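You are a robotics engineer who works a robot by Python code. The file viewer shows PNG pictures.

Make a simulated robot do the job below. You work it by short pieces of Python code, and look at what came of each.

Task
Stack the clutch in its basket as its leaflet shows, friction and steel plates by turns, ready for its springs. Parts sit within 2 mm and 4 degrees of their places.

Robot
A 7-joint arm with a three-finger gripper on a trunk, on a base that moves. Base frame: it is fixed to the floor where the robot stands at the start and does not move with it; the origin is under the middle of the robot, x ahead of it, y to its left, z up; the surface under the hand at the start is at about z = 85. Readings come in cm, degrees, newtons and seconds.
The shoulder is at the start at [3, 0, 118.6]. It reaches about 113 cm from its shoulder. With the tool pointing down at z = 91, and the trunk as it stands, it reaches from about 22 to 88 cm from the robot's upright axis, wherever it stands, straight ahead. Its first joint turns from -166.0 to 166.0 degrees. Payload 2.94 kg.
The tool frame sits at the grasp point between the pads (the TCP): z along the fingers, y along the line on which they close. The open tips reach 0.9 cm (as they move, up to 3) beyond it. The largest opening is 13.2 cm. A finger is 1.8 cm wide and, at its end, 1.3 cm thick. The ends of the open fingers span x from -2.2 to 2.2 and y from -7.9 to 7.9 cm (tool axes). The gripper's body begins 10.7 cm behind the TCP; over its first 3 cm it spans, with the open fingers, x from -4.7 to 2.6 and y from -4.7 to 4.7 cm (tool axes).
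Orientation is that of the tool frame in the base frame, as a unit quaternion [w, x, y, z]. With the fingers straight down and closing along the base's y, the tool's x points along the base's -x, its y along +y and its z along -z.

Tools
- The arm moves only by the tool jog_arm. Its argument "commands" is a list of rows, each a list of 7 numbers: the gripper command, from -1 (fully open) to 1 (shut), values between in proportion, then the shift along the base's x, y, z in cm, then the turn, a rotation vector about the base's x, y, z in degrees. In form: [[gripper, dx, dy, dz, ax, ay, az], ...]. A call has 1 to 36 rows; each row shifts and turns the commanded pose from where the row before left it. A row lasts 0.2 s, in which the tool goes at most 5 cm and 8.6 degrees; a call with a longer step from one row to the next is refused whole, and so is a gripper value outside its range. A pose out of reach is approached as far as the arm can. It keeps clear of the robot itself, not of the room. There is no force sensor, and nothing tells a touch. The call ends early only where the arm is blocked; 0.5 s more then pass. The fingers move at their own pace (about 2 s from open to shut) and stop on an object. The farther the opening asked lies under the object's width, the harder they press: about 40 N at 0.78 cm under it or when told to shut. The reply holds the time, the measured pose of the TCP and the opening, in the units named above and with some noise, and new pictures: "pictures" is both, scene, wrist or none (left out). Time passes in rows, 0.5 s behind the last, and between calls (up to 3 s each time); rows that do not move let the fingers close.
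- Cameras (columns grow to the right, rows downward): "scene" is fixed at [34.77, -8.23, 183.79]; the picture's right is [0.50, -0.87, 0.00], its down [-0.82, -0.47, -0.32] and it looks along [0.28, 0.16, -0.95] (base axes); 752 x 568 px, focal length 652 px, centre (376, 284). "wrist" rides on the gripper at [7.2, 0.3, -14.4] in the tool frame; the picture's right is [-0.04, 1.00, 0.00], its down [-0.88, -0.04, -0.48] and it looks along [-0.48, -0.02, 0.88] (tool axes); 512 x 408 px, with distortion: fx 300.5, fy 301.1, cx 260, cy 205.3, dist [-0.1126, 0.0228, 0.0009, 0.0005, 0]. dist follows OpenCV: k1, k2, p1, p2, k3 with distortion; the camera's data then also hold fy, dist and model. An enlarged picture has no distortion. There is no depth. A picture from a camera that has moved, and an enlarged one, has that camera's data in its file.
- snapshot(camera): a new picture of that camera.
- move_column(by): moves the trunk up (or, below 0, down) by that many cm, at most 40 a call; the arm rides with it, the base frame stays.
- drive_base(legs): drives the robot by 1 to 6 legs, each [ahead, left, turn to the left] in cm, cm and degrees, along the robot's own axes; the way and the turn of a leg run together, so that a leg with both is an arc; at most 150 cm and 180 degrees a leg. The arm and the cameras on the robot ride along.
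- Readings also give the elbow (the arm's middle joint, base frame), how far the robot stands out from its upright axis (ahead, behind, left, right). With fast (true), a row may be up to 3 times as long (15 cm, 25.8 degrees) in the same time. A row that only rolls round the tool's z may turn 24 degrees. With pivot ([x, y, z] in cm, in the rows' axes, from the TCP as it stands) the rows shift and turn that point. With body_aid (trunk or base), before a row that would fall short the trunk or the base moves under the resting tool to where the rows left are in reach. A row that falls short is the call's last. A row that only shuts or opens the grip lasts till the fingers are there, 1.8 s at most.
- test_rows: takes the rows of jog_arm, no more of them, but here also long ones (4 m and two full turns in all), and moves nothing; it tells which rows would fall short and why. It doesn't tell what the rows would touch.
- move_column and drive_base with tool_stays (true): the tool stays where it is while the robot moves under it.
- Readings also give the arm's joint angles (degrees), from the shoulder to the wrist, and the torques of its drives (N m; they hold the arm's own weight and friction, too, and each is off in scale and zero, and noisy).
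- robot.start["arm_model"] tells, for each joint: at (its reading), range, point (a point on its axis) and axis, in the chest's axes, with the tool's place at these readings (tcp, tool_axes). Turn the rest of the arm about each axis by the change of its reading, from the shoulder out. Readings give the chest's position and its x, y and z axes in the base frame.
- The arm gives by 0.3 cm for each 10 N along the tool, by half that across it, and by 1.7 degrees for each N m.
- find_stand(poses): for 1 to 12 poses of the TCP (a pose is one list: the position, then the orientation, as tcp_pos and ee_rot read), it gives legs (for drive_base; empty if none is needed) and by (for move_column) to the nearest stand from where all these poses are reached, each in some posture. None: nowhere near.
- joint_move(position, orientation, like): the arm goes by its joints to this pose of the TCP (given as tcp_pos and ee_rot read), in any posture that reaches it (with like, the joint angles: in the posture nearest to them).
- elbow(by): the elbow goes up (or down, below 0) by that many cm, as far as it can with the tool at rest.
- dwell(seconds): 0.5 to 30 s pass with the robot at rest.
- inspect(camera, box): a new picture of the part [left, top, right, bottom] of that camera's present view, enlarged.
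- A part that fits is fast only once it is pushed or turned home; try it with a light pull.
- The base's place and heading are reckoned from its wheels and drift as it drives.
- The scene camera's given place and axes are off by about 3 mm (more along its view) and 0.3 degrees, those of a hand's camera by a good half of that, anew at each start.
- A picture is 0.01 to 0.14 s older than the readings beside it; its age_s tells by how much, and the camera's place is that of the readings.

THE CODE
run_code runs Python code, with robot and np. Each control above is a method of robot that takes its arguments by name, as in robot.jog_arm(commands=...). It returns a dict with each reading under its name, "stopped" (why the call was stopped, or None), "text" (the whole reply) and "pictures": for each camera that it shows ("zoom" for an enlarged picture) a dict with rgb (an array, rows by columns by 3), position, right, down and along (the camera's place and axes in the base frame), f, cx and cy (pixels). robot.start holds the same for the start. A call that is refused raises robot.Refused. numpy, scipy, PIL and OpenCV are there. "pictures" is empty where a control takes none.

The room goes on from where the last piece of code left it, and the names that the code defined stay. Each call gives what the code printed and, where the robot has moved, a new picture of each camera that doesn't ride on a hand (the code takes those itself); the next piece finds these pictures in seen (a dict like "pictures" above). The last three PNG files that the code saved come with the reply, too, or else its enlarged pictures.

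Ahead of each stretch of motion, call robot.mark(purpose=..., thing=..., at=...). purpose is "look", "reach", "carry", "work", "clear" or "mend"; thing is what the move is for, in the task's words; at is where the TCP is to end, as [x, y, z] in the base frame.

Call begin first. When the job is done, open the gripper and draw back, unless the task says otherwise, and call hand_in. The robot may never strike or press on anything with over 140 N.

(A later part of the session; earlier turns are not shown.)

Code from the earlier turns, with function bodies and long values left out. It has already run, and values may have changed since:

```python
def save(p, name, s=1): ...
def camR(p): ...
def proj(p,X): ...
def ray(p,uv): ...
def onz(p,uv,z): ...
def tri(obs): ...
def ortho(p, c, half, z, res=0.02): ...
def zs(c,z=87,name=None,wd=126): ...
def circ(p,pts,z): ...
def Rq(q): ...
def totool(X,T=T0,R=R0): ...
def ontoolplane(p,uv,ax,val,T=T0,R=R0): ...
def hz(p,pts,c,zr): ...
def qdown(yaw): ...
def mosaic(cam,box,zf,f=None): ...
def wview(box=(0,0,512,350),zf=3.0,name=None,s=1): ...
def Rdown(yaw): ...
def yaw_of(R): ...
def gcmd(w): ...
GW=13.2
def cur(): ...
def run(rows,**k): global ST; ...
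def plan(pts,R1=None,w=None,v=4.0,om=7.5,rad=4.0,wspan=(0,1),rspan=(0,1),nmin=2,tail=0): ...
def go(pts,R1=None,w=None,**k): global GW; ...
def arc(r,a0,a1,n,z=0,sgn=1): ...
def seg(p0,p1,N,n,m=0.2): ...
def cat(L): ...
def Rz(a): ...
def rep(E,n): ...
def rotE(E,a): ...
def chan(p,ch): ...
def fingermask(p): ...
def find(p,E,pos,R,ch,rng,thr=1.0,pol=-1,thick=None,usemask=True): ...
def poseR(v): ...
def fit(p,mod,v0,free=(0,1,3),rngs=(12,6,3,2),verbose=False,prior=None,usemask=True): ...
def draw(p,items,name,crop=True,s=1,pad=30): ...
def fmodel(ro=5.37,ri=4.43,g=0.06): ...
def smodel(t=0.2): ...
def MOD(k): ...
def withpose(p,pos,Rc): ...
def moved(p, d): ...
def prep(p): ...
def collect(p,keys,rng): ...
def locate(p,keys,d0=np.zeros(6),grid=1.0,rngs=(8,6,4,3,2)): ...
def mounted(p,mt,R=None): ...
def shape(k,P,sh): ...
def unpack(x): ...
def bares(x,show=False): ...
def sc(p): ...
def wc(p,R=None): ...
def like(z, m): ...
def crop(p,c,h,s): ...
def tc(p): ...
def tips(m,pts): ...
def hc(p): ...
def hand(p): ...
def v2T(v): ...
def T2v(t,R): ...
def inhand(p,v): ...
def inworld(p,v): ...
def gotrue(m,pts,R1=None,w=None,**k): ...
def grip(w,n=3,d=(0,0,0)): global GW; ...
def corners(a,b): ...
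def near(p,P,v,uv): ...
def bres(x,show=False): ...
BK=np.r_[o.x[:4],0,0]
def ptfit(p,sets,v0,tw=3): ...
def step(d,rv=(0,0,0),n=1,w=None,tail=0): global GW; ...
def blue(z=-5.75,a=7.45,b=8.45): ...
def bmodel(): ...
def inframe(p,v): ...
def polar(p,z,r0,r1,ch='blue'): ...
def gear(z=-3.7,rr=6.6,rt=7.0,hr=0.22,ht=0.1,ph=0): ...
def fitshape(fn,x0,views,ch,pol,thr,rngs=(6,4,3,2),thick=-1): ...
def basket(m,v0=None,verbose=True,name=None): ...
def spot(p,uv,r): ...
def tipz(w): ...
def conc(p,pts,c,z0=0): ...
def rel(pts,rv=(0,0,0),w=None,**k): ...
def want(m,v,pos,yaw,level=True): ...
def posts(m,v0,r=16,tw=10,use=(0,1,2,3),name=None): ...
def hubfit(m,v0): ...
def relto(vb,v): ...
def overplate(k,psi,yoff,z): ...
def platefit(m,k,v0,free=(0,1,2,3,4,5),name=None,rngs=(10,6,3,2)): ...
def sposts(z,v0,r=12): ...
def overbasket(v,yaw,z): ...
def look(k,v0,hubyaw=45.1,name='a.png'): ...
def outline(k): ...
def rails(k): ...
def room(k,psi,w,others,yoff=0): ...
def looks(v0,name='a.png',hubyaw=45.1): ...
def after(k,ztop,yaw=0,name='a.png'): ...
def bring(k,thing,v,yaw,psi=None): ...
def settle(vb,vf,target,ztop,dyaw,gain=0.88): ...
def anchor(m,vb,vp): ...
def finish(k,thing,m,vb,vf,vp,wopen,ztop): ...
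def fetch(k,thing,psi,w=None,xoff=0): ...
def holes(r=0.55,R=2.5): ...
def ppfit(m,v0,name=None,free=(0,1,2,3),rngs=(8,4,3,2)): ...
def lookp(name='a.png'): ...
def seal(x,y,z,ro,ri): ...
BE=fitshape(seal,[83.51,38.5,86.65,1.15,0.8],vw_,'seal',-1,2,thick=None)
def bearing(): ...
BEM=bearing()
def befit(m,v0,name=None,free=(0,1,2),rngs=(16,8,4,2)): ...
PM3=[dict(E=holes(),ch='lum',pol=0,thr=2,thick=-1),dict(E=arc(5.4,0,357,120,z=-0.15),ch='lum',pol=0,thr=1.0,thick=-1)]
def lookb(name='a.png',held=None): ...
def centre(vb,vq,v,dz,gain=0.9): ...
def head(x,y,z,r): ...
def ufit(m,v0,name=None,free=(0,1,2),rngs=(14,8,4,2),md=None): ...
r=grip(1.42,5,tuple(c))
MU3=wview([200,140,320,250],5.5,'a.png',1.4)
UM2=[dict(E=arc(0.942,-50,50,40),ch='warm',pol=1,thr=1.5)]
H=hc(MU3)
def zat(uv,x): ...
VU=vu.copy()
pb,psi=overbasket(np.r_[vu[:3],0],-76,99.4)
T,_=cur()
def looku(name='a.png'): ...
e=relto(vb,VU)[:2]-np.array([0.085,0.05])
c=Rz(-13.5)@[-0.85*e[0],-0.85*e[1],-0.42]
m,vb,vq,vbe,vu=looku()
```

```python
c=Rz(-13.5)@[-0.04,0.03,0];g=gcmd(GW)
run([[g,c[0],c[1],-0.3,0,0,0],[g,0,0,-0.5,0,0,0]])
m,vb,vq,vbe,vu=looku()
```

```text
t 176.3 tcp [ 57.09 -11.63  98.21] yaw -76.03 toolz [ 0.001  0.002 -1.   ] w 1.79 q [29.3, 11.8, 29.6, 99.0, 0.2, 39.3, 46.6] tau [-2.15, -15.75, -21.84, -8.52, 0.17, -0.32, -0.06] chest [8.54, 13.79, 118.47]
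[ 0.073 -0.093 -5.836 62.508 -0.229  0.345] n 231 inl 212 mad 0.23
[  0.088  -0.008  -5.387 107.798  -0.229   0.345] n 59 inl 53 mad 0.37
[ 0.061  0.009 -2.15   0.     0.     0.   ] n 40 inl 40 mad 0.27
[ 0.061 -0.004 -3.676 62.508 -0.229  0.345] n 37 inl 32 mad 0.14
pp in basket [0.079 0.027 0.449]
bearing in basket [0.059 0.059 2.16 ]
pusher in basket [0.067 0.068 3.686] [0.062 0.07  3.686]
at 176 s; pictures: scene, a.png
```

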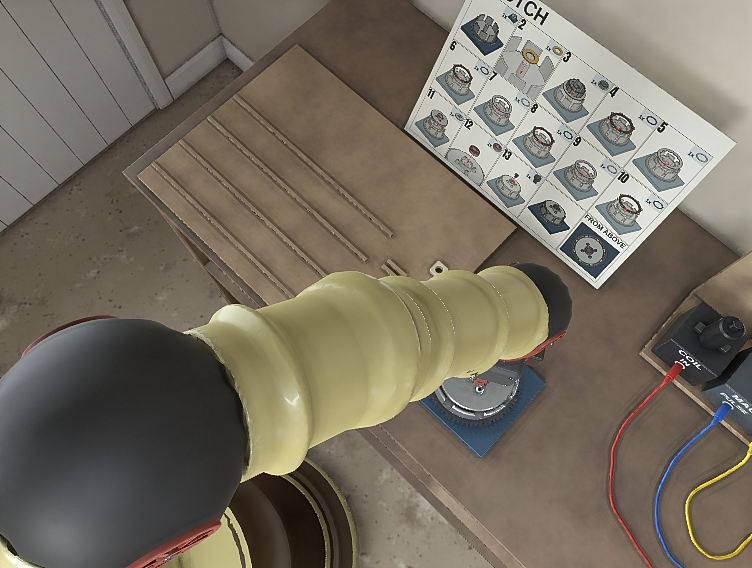

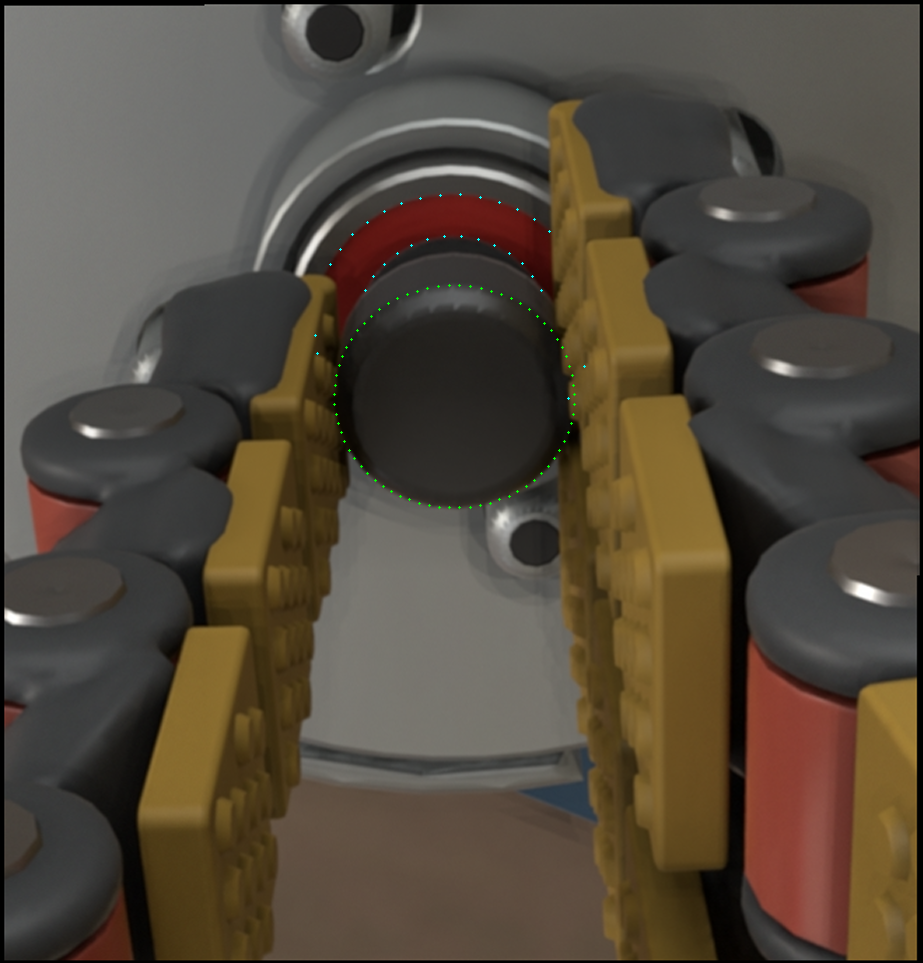

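```python
c=Rz(-13.5)@[-0.06,-0.055,0]
run([[g,c[0],c[1],-0.45,0,0,0],[g,0,0,-0.35,0,0,0],[g,0,0,-0.22,0,0,0]])
m,vb,vq,vbe,vu=looku()
```

```text
t 177.0 tcp [ 56.89 -11.73  97.34] yaw -76.03 toolz [ 0.001  0.002 -1.   ] w 1.79 q [29.4, 12.5, 30.1, 98.8, 0.2, 38.3, 46.5] tau [-2.68, -14.02, -19.83, -7.4, 0.1, -0.71, -0.03] chest [8.49, 13.81, 118.48]
[ 0.001  0.004 -4.992 62.505 -0.241  0.356] n 222 inl 202 mad 0.26
[  0.016   0.068  -4.544 107.795  -0.241   0.356] n 62 inl 54 mad 0.42
[ 0.054  0.013 -2.15   0.     0.     0.   ] n 40 inl 40 mad 0.41
[ 0.031  0.038 -2.832 62.505 -0.241  0.356] n 26 inl 20 mad 0.20
pp in basket [0.06  0.018 0.448]
bearing in basket [ 0.029 -0.003  2.16 ]
pusher in basket [ 0.018 -0.043  2.842] [ 0.014 -0.033  2.842]
at 177 s; pictures: scene, a.png
```

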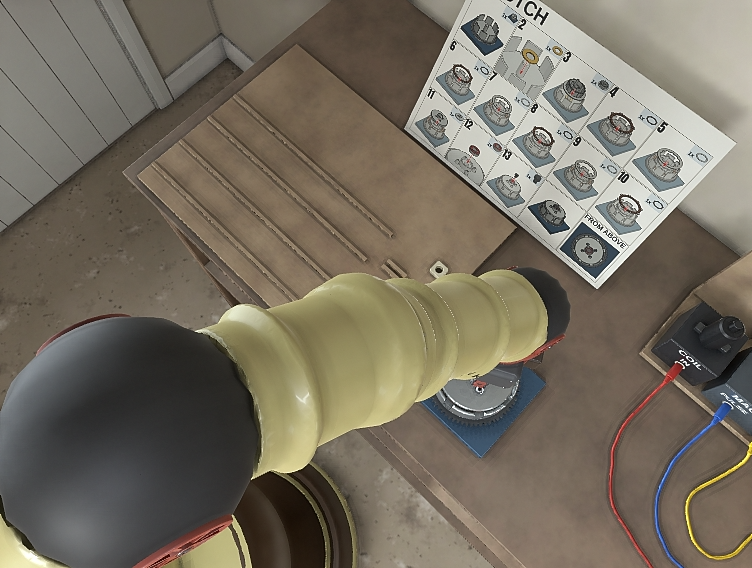

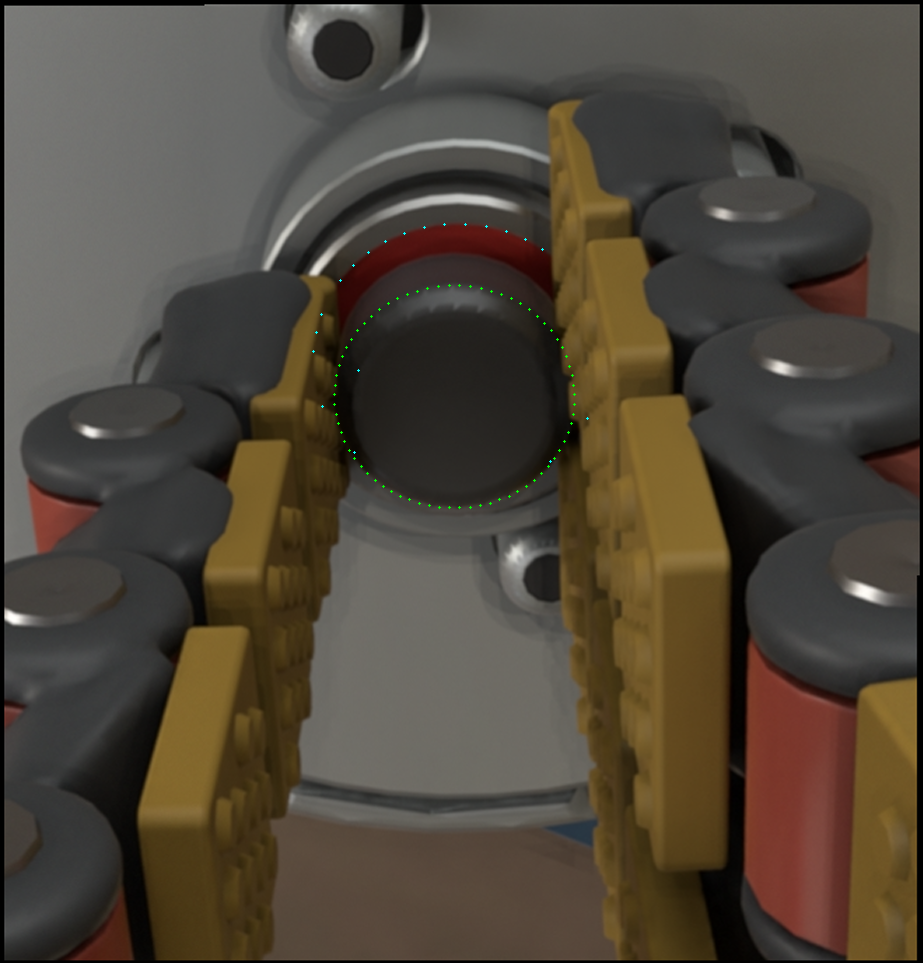

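```python
robot.mark(purpose='clear',thing='pusher',at=[55,8,110])
g0=gcmd(GW);GW=3.4;g=gcmd(GW)
run([[g0,0,0,0.17,0,0,0]]+[[g,0,0,0,0,0,0]]*3+[[g,0,0,0.8,0,0,0],[g,0,0,1.5,0,0,0],[g,0,0,1.2,0,0,0]])
m=wview([100,20,420,300],3.6,'b.png');vb=basket(m);H=hc(m);t,R=v2T(vb)
vq,E=fit(H,PM3,T2v(t+R@[0.06,0.02,0.44],R@Rz(45.29)),free=(0,1,2),rngs=(4,2,2),verbose=True);print('pp',relto(vb,vq))
z=wview([200,100,320,230],5.5);Hz=hc(z)
vbe,E=fit(Hz,[dict(E=arc(BE[3],0,355,72),ch='seal',thr=2)],T2v(t+R@[0.03,0,2.16],R),free=(0,1,2),rngs=(6,3,2),verbose=True,usemask=False);print('bearing',relto(vb,vbe))
vu,E2=fit(Hz,[dict(E=arc(0.942,0,355,72),ch='lum',pol=1,thr=1.0,thick=-1)],T2v(t+R@[0.02,-0.03,2.84],R),free=(0,1),rngs=(6,3,2),verbose=True,usemask=False);print('pusher',relto(vb,vu))
draw(Hz,[(E[0],vbe,(0,255,255)),(E2[0],vu,(0,255,0))],'a.png',s=1.4,crop=False)
```

```text
t 179.5 tcp [ 56.82 -11.66 100.88] yaw -76.03 toolz [ 0.001  0.002 -1.   ] w 3.39 q [29.4, 9.9, 28.4, 99.3, 0.2, 42.2, 46.5] tau [-2.36, -15.34, -22.31, -8.85, 0.14, -0.24, 0.01] chest [8.5, 13.81, 118.47]
[ 0.083  0.093 -8.479 62.5   -0.268  0.355] n 244 inl 221 mad 0.31
[  0.082   0.144  -8.047 107.79   -0.268   0.355] n 86 inl 77 mad 0.40
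pp [ 0.042  0.026  0.432 45.29  -0.    -0.   ]
[ 0.081  0.194 -6.257 62.5   -0.268  0.355] n 72 inl 65 mad 0.21
bearing [ 0.073  0.055  2.222 -0.    -0.    -0.   ]
[ 0.098  0.149 -5.639 62.5   -0.268  0.355] n 28 inl 26 mad 0.36
pusher [ 0.037  0.022  2.84  -0.    -0.    -0.   ]
at 180 s; pictures: scene, b.png, a.png
```

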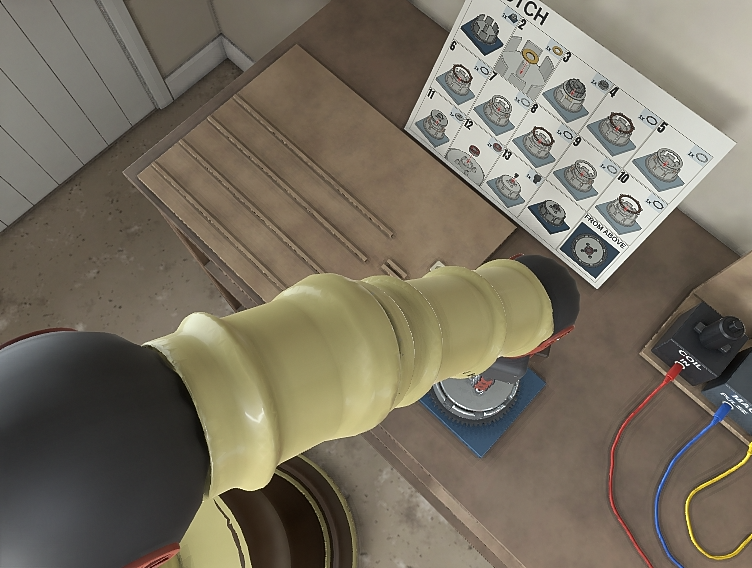

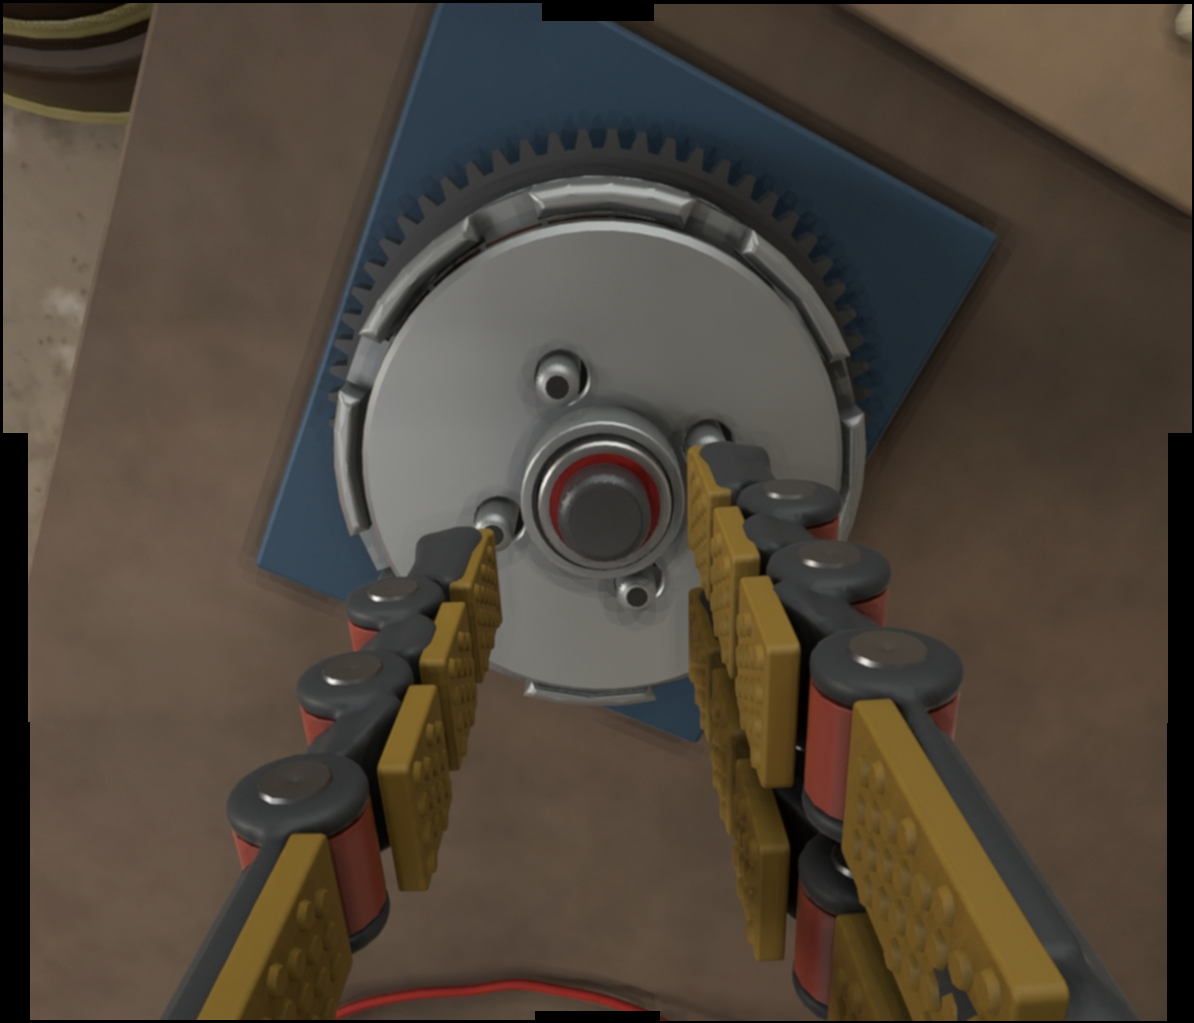

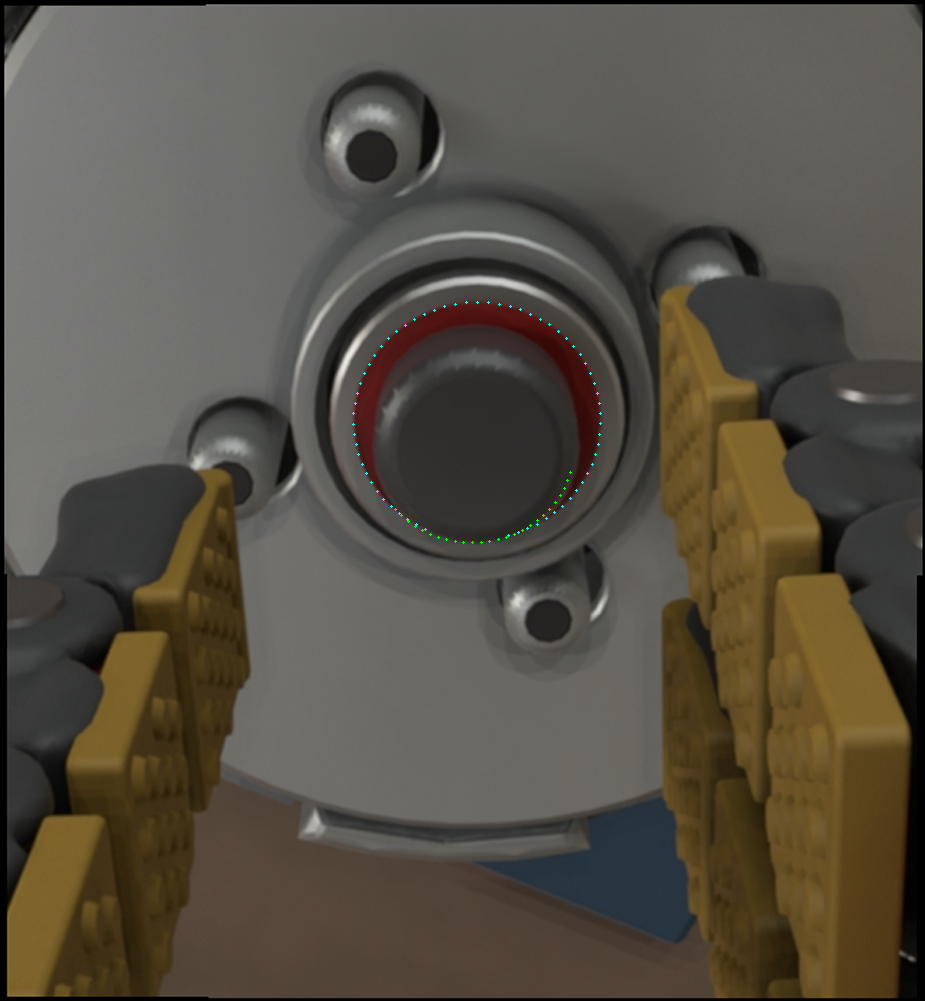

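```python
T,_=cur()
go([[T[0],T[1],105],[58,12,110]],Rdown(-90),w=13.2,rad=3,tail=2)
Z=zs([57,-11.7],92,'b.png',140);HY=sposts(Z,np.r_[BK[:2],BK[2]+1.54,31.5,0,0])
p=robot.snapshot(camera='wrist')['pictures']['wrist'];u,v=proj(p,[56.9,-11.7,91]);print(u,v)
mf=mosaic('wrist',[int(u-70),int(v-55),int(u+70),int(v+50)],6);save(np.clip(mf['rgb'][::-1,::-1]*1.3,0,255).astype(np.uint8),'a.png',1.5)
```

```text
t 182.6 tcp [ 58.08  11.92 109.79] yaw -90.00 toolz [ 0.001  0.001 -1.   ] w 13.17 q [2.6, -1.9, 25.1, 105.9, 0.1, 50.7, 87.3] tau [-0.96, -11.45, -20.35, -9.88, 0.08, -0.51, -0.06] chest [8.49, 14.09, 118.5]
scene posts [ 56.9   -11.728  31.618] 0.15
259.5608713554779 282.53213778707016
at 183 s; pictures: scene, b.png, a.png
```

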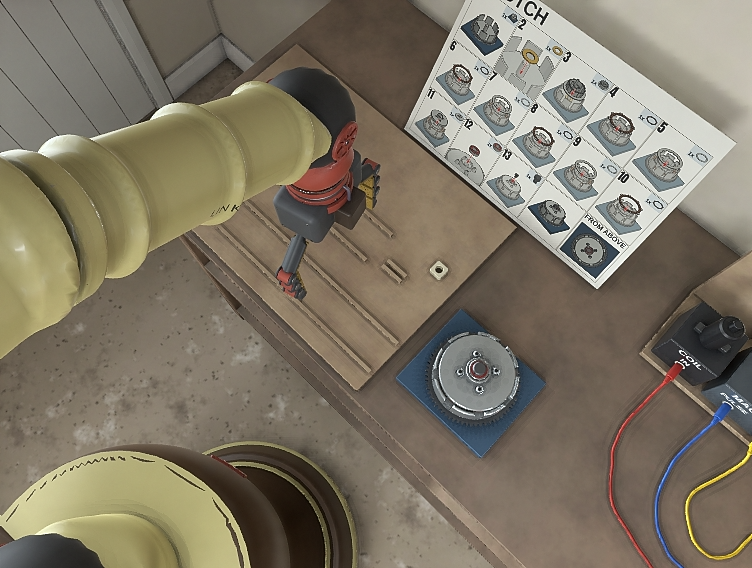

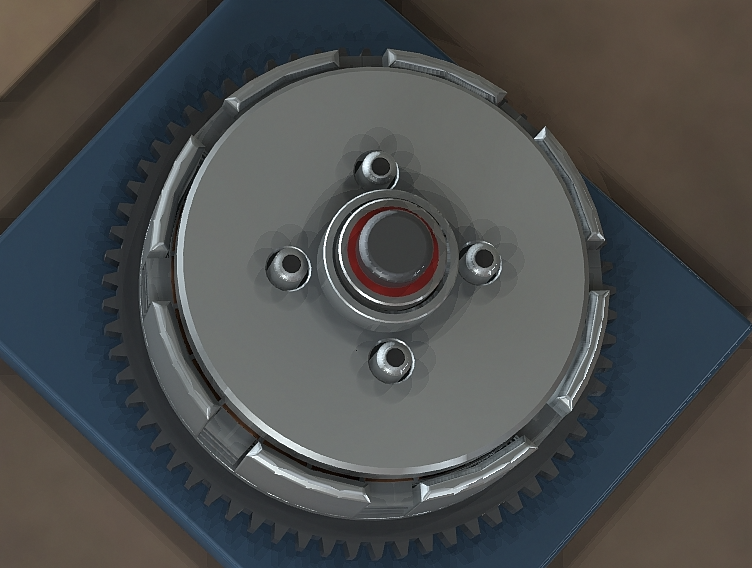

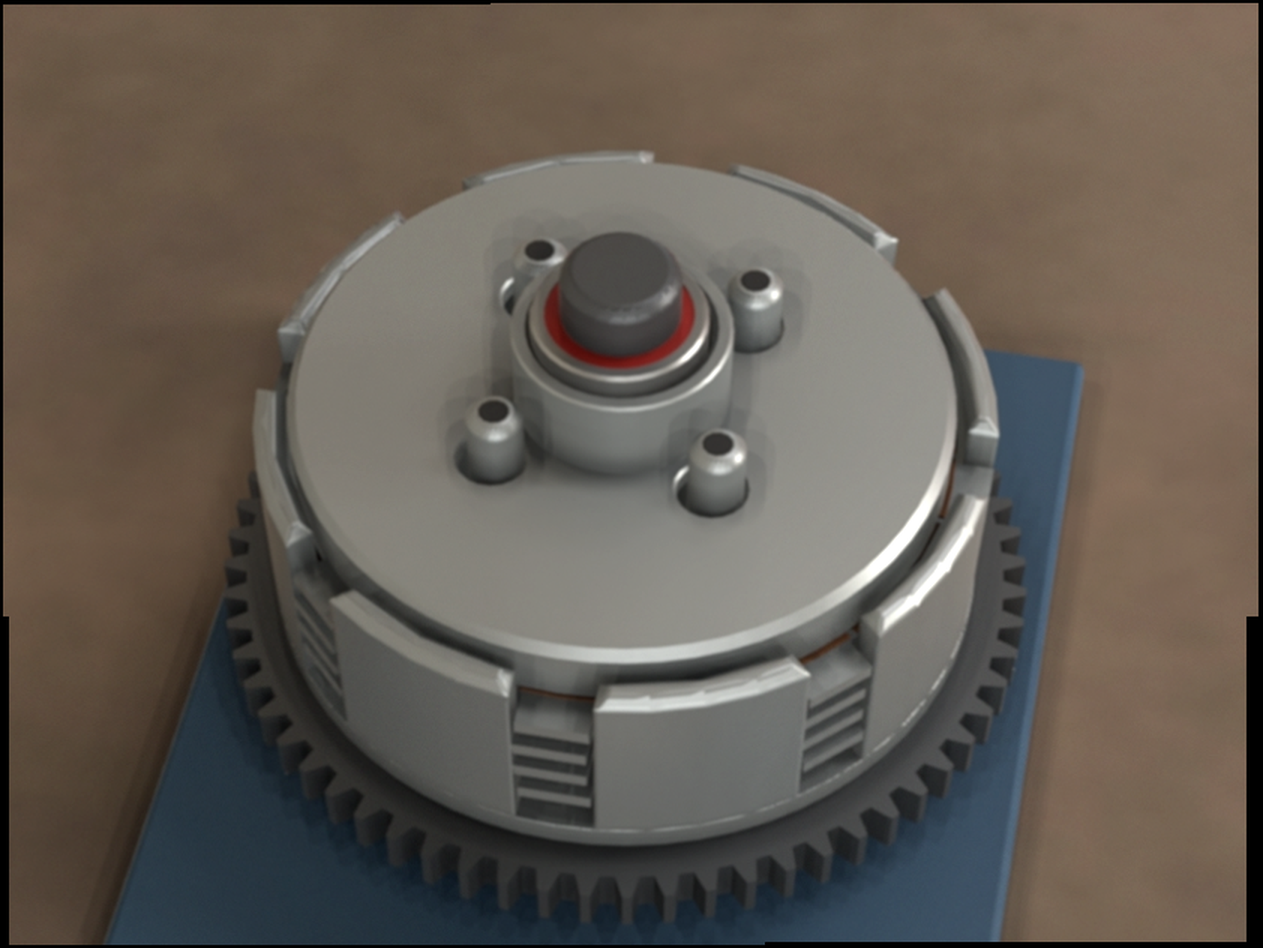

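Request:
hand_in()

```text
Handed in.
```

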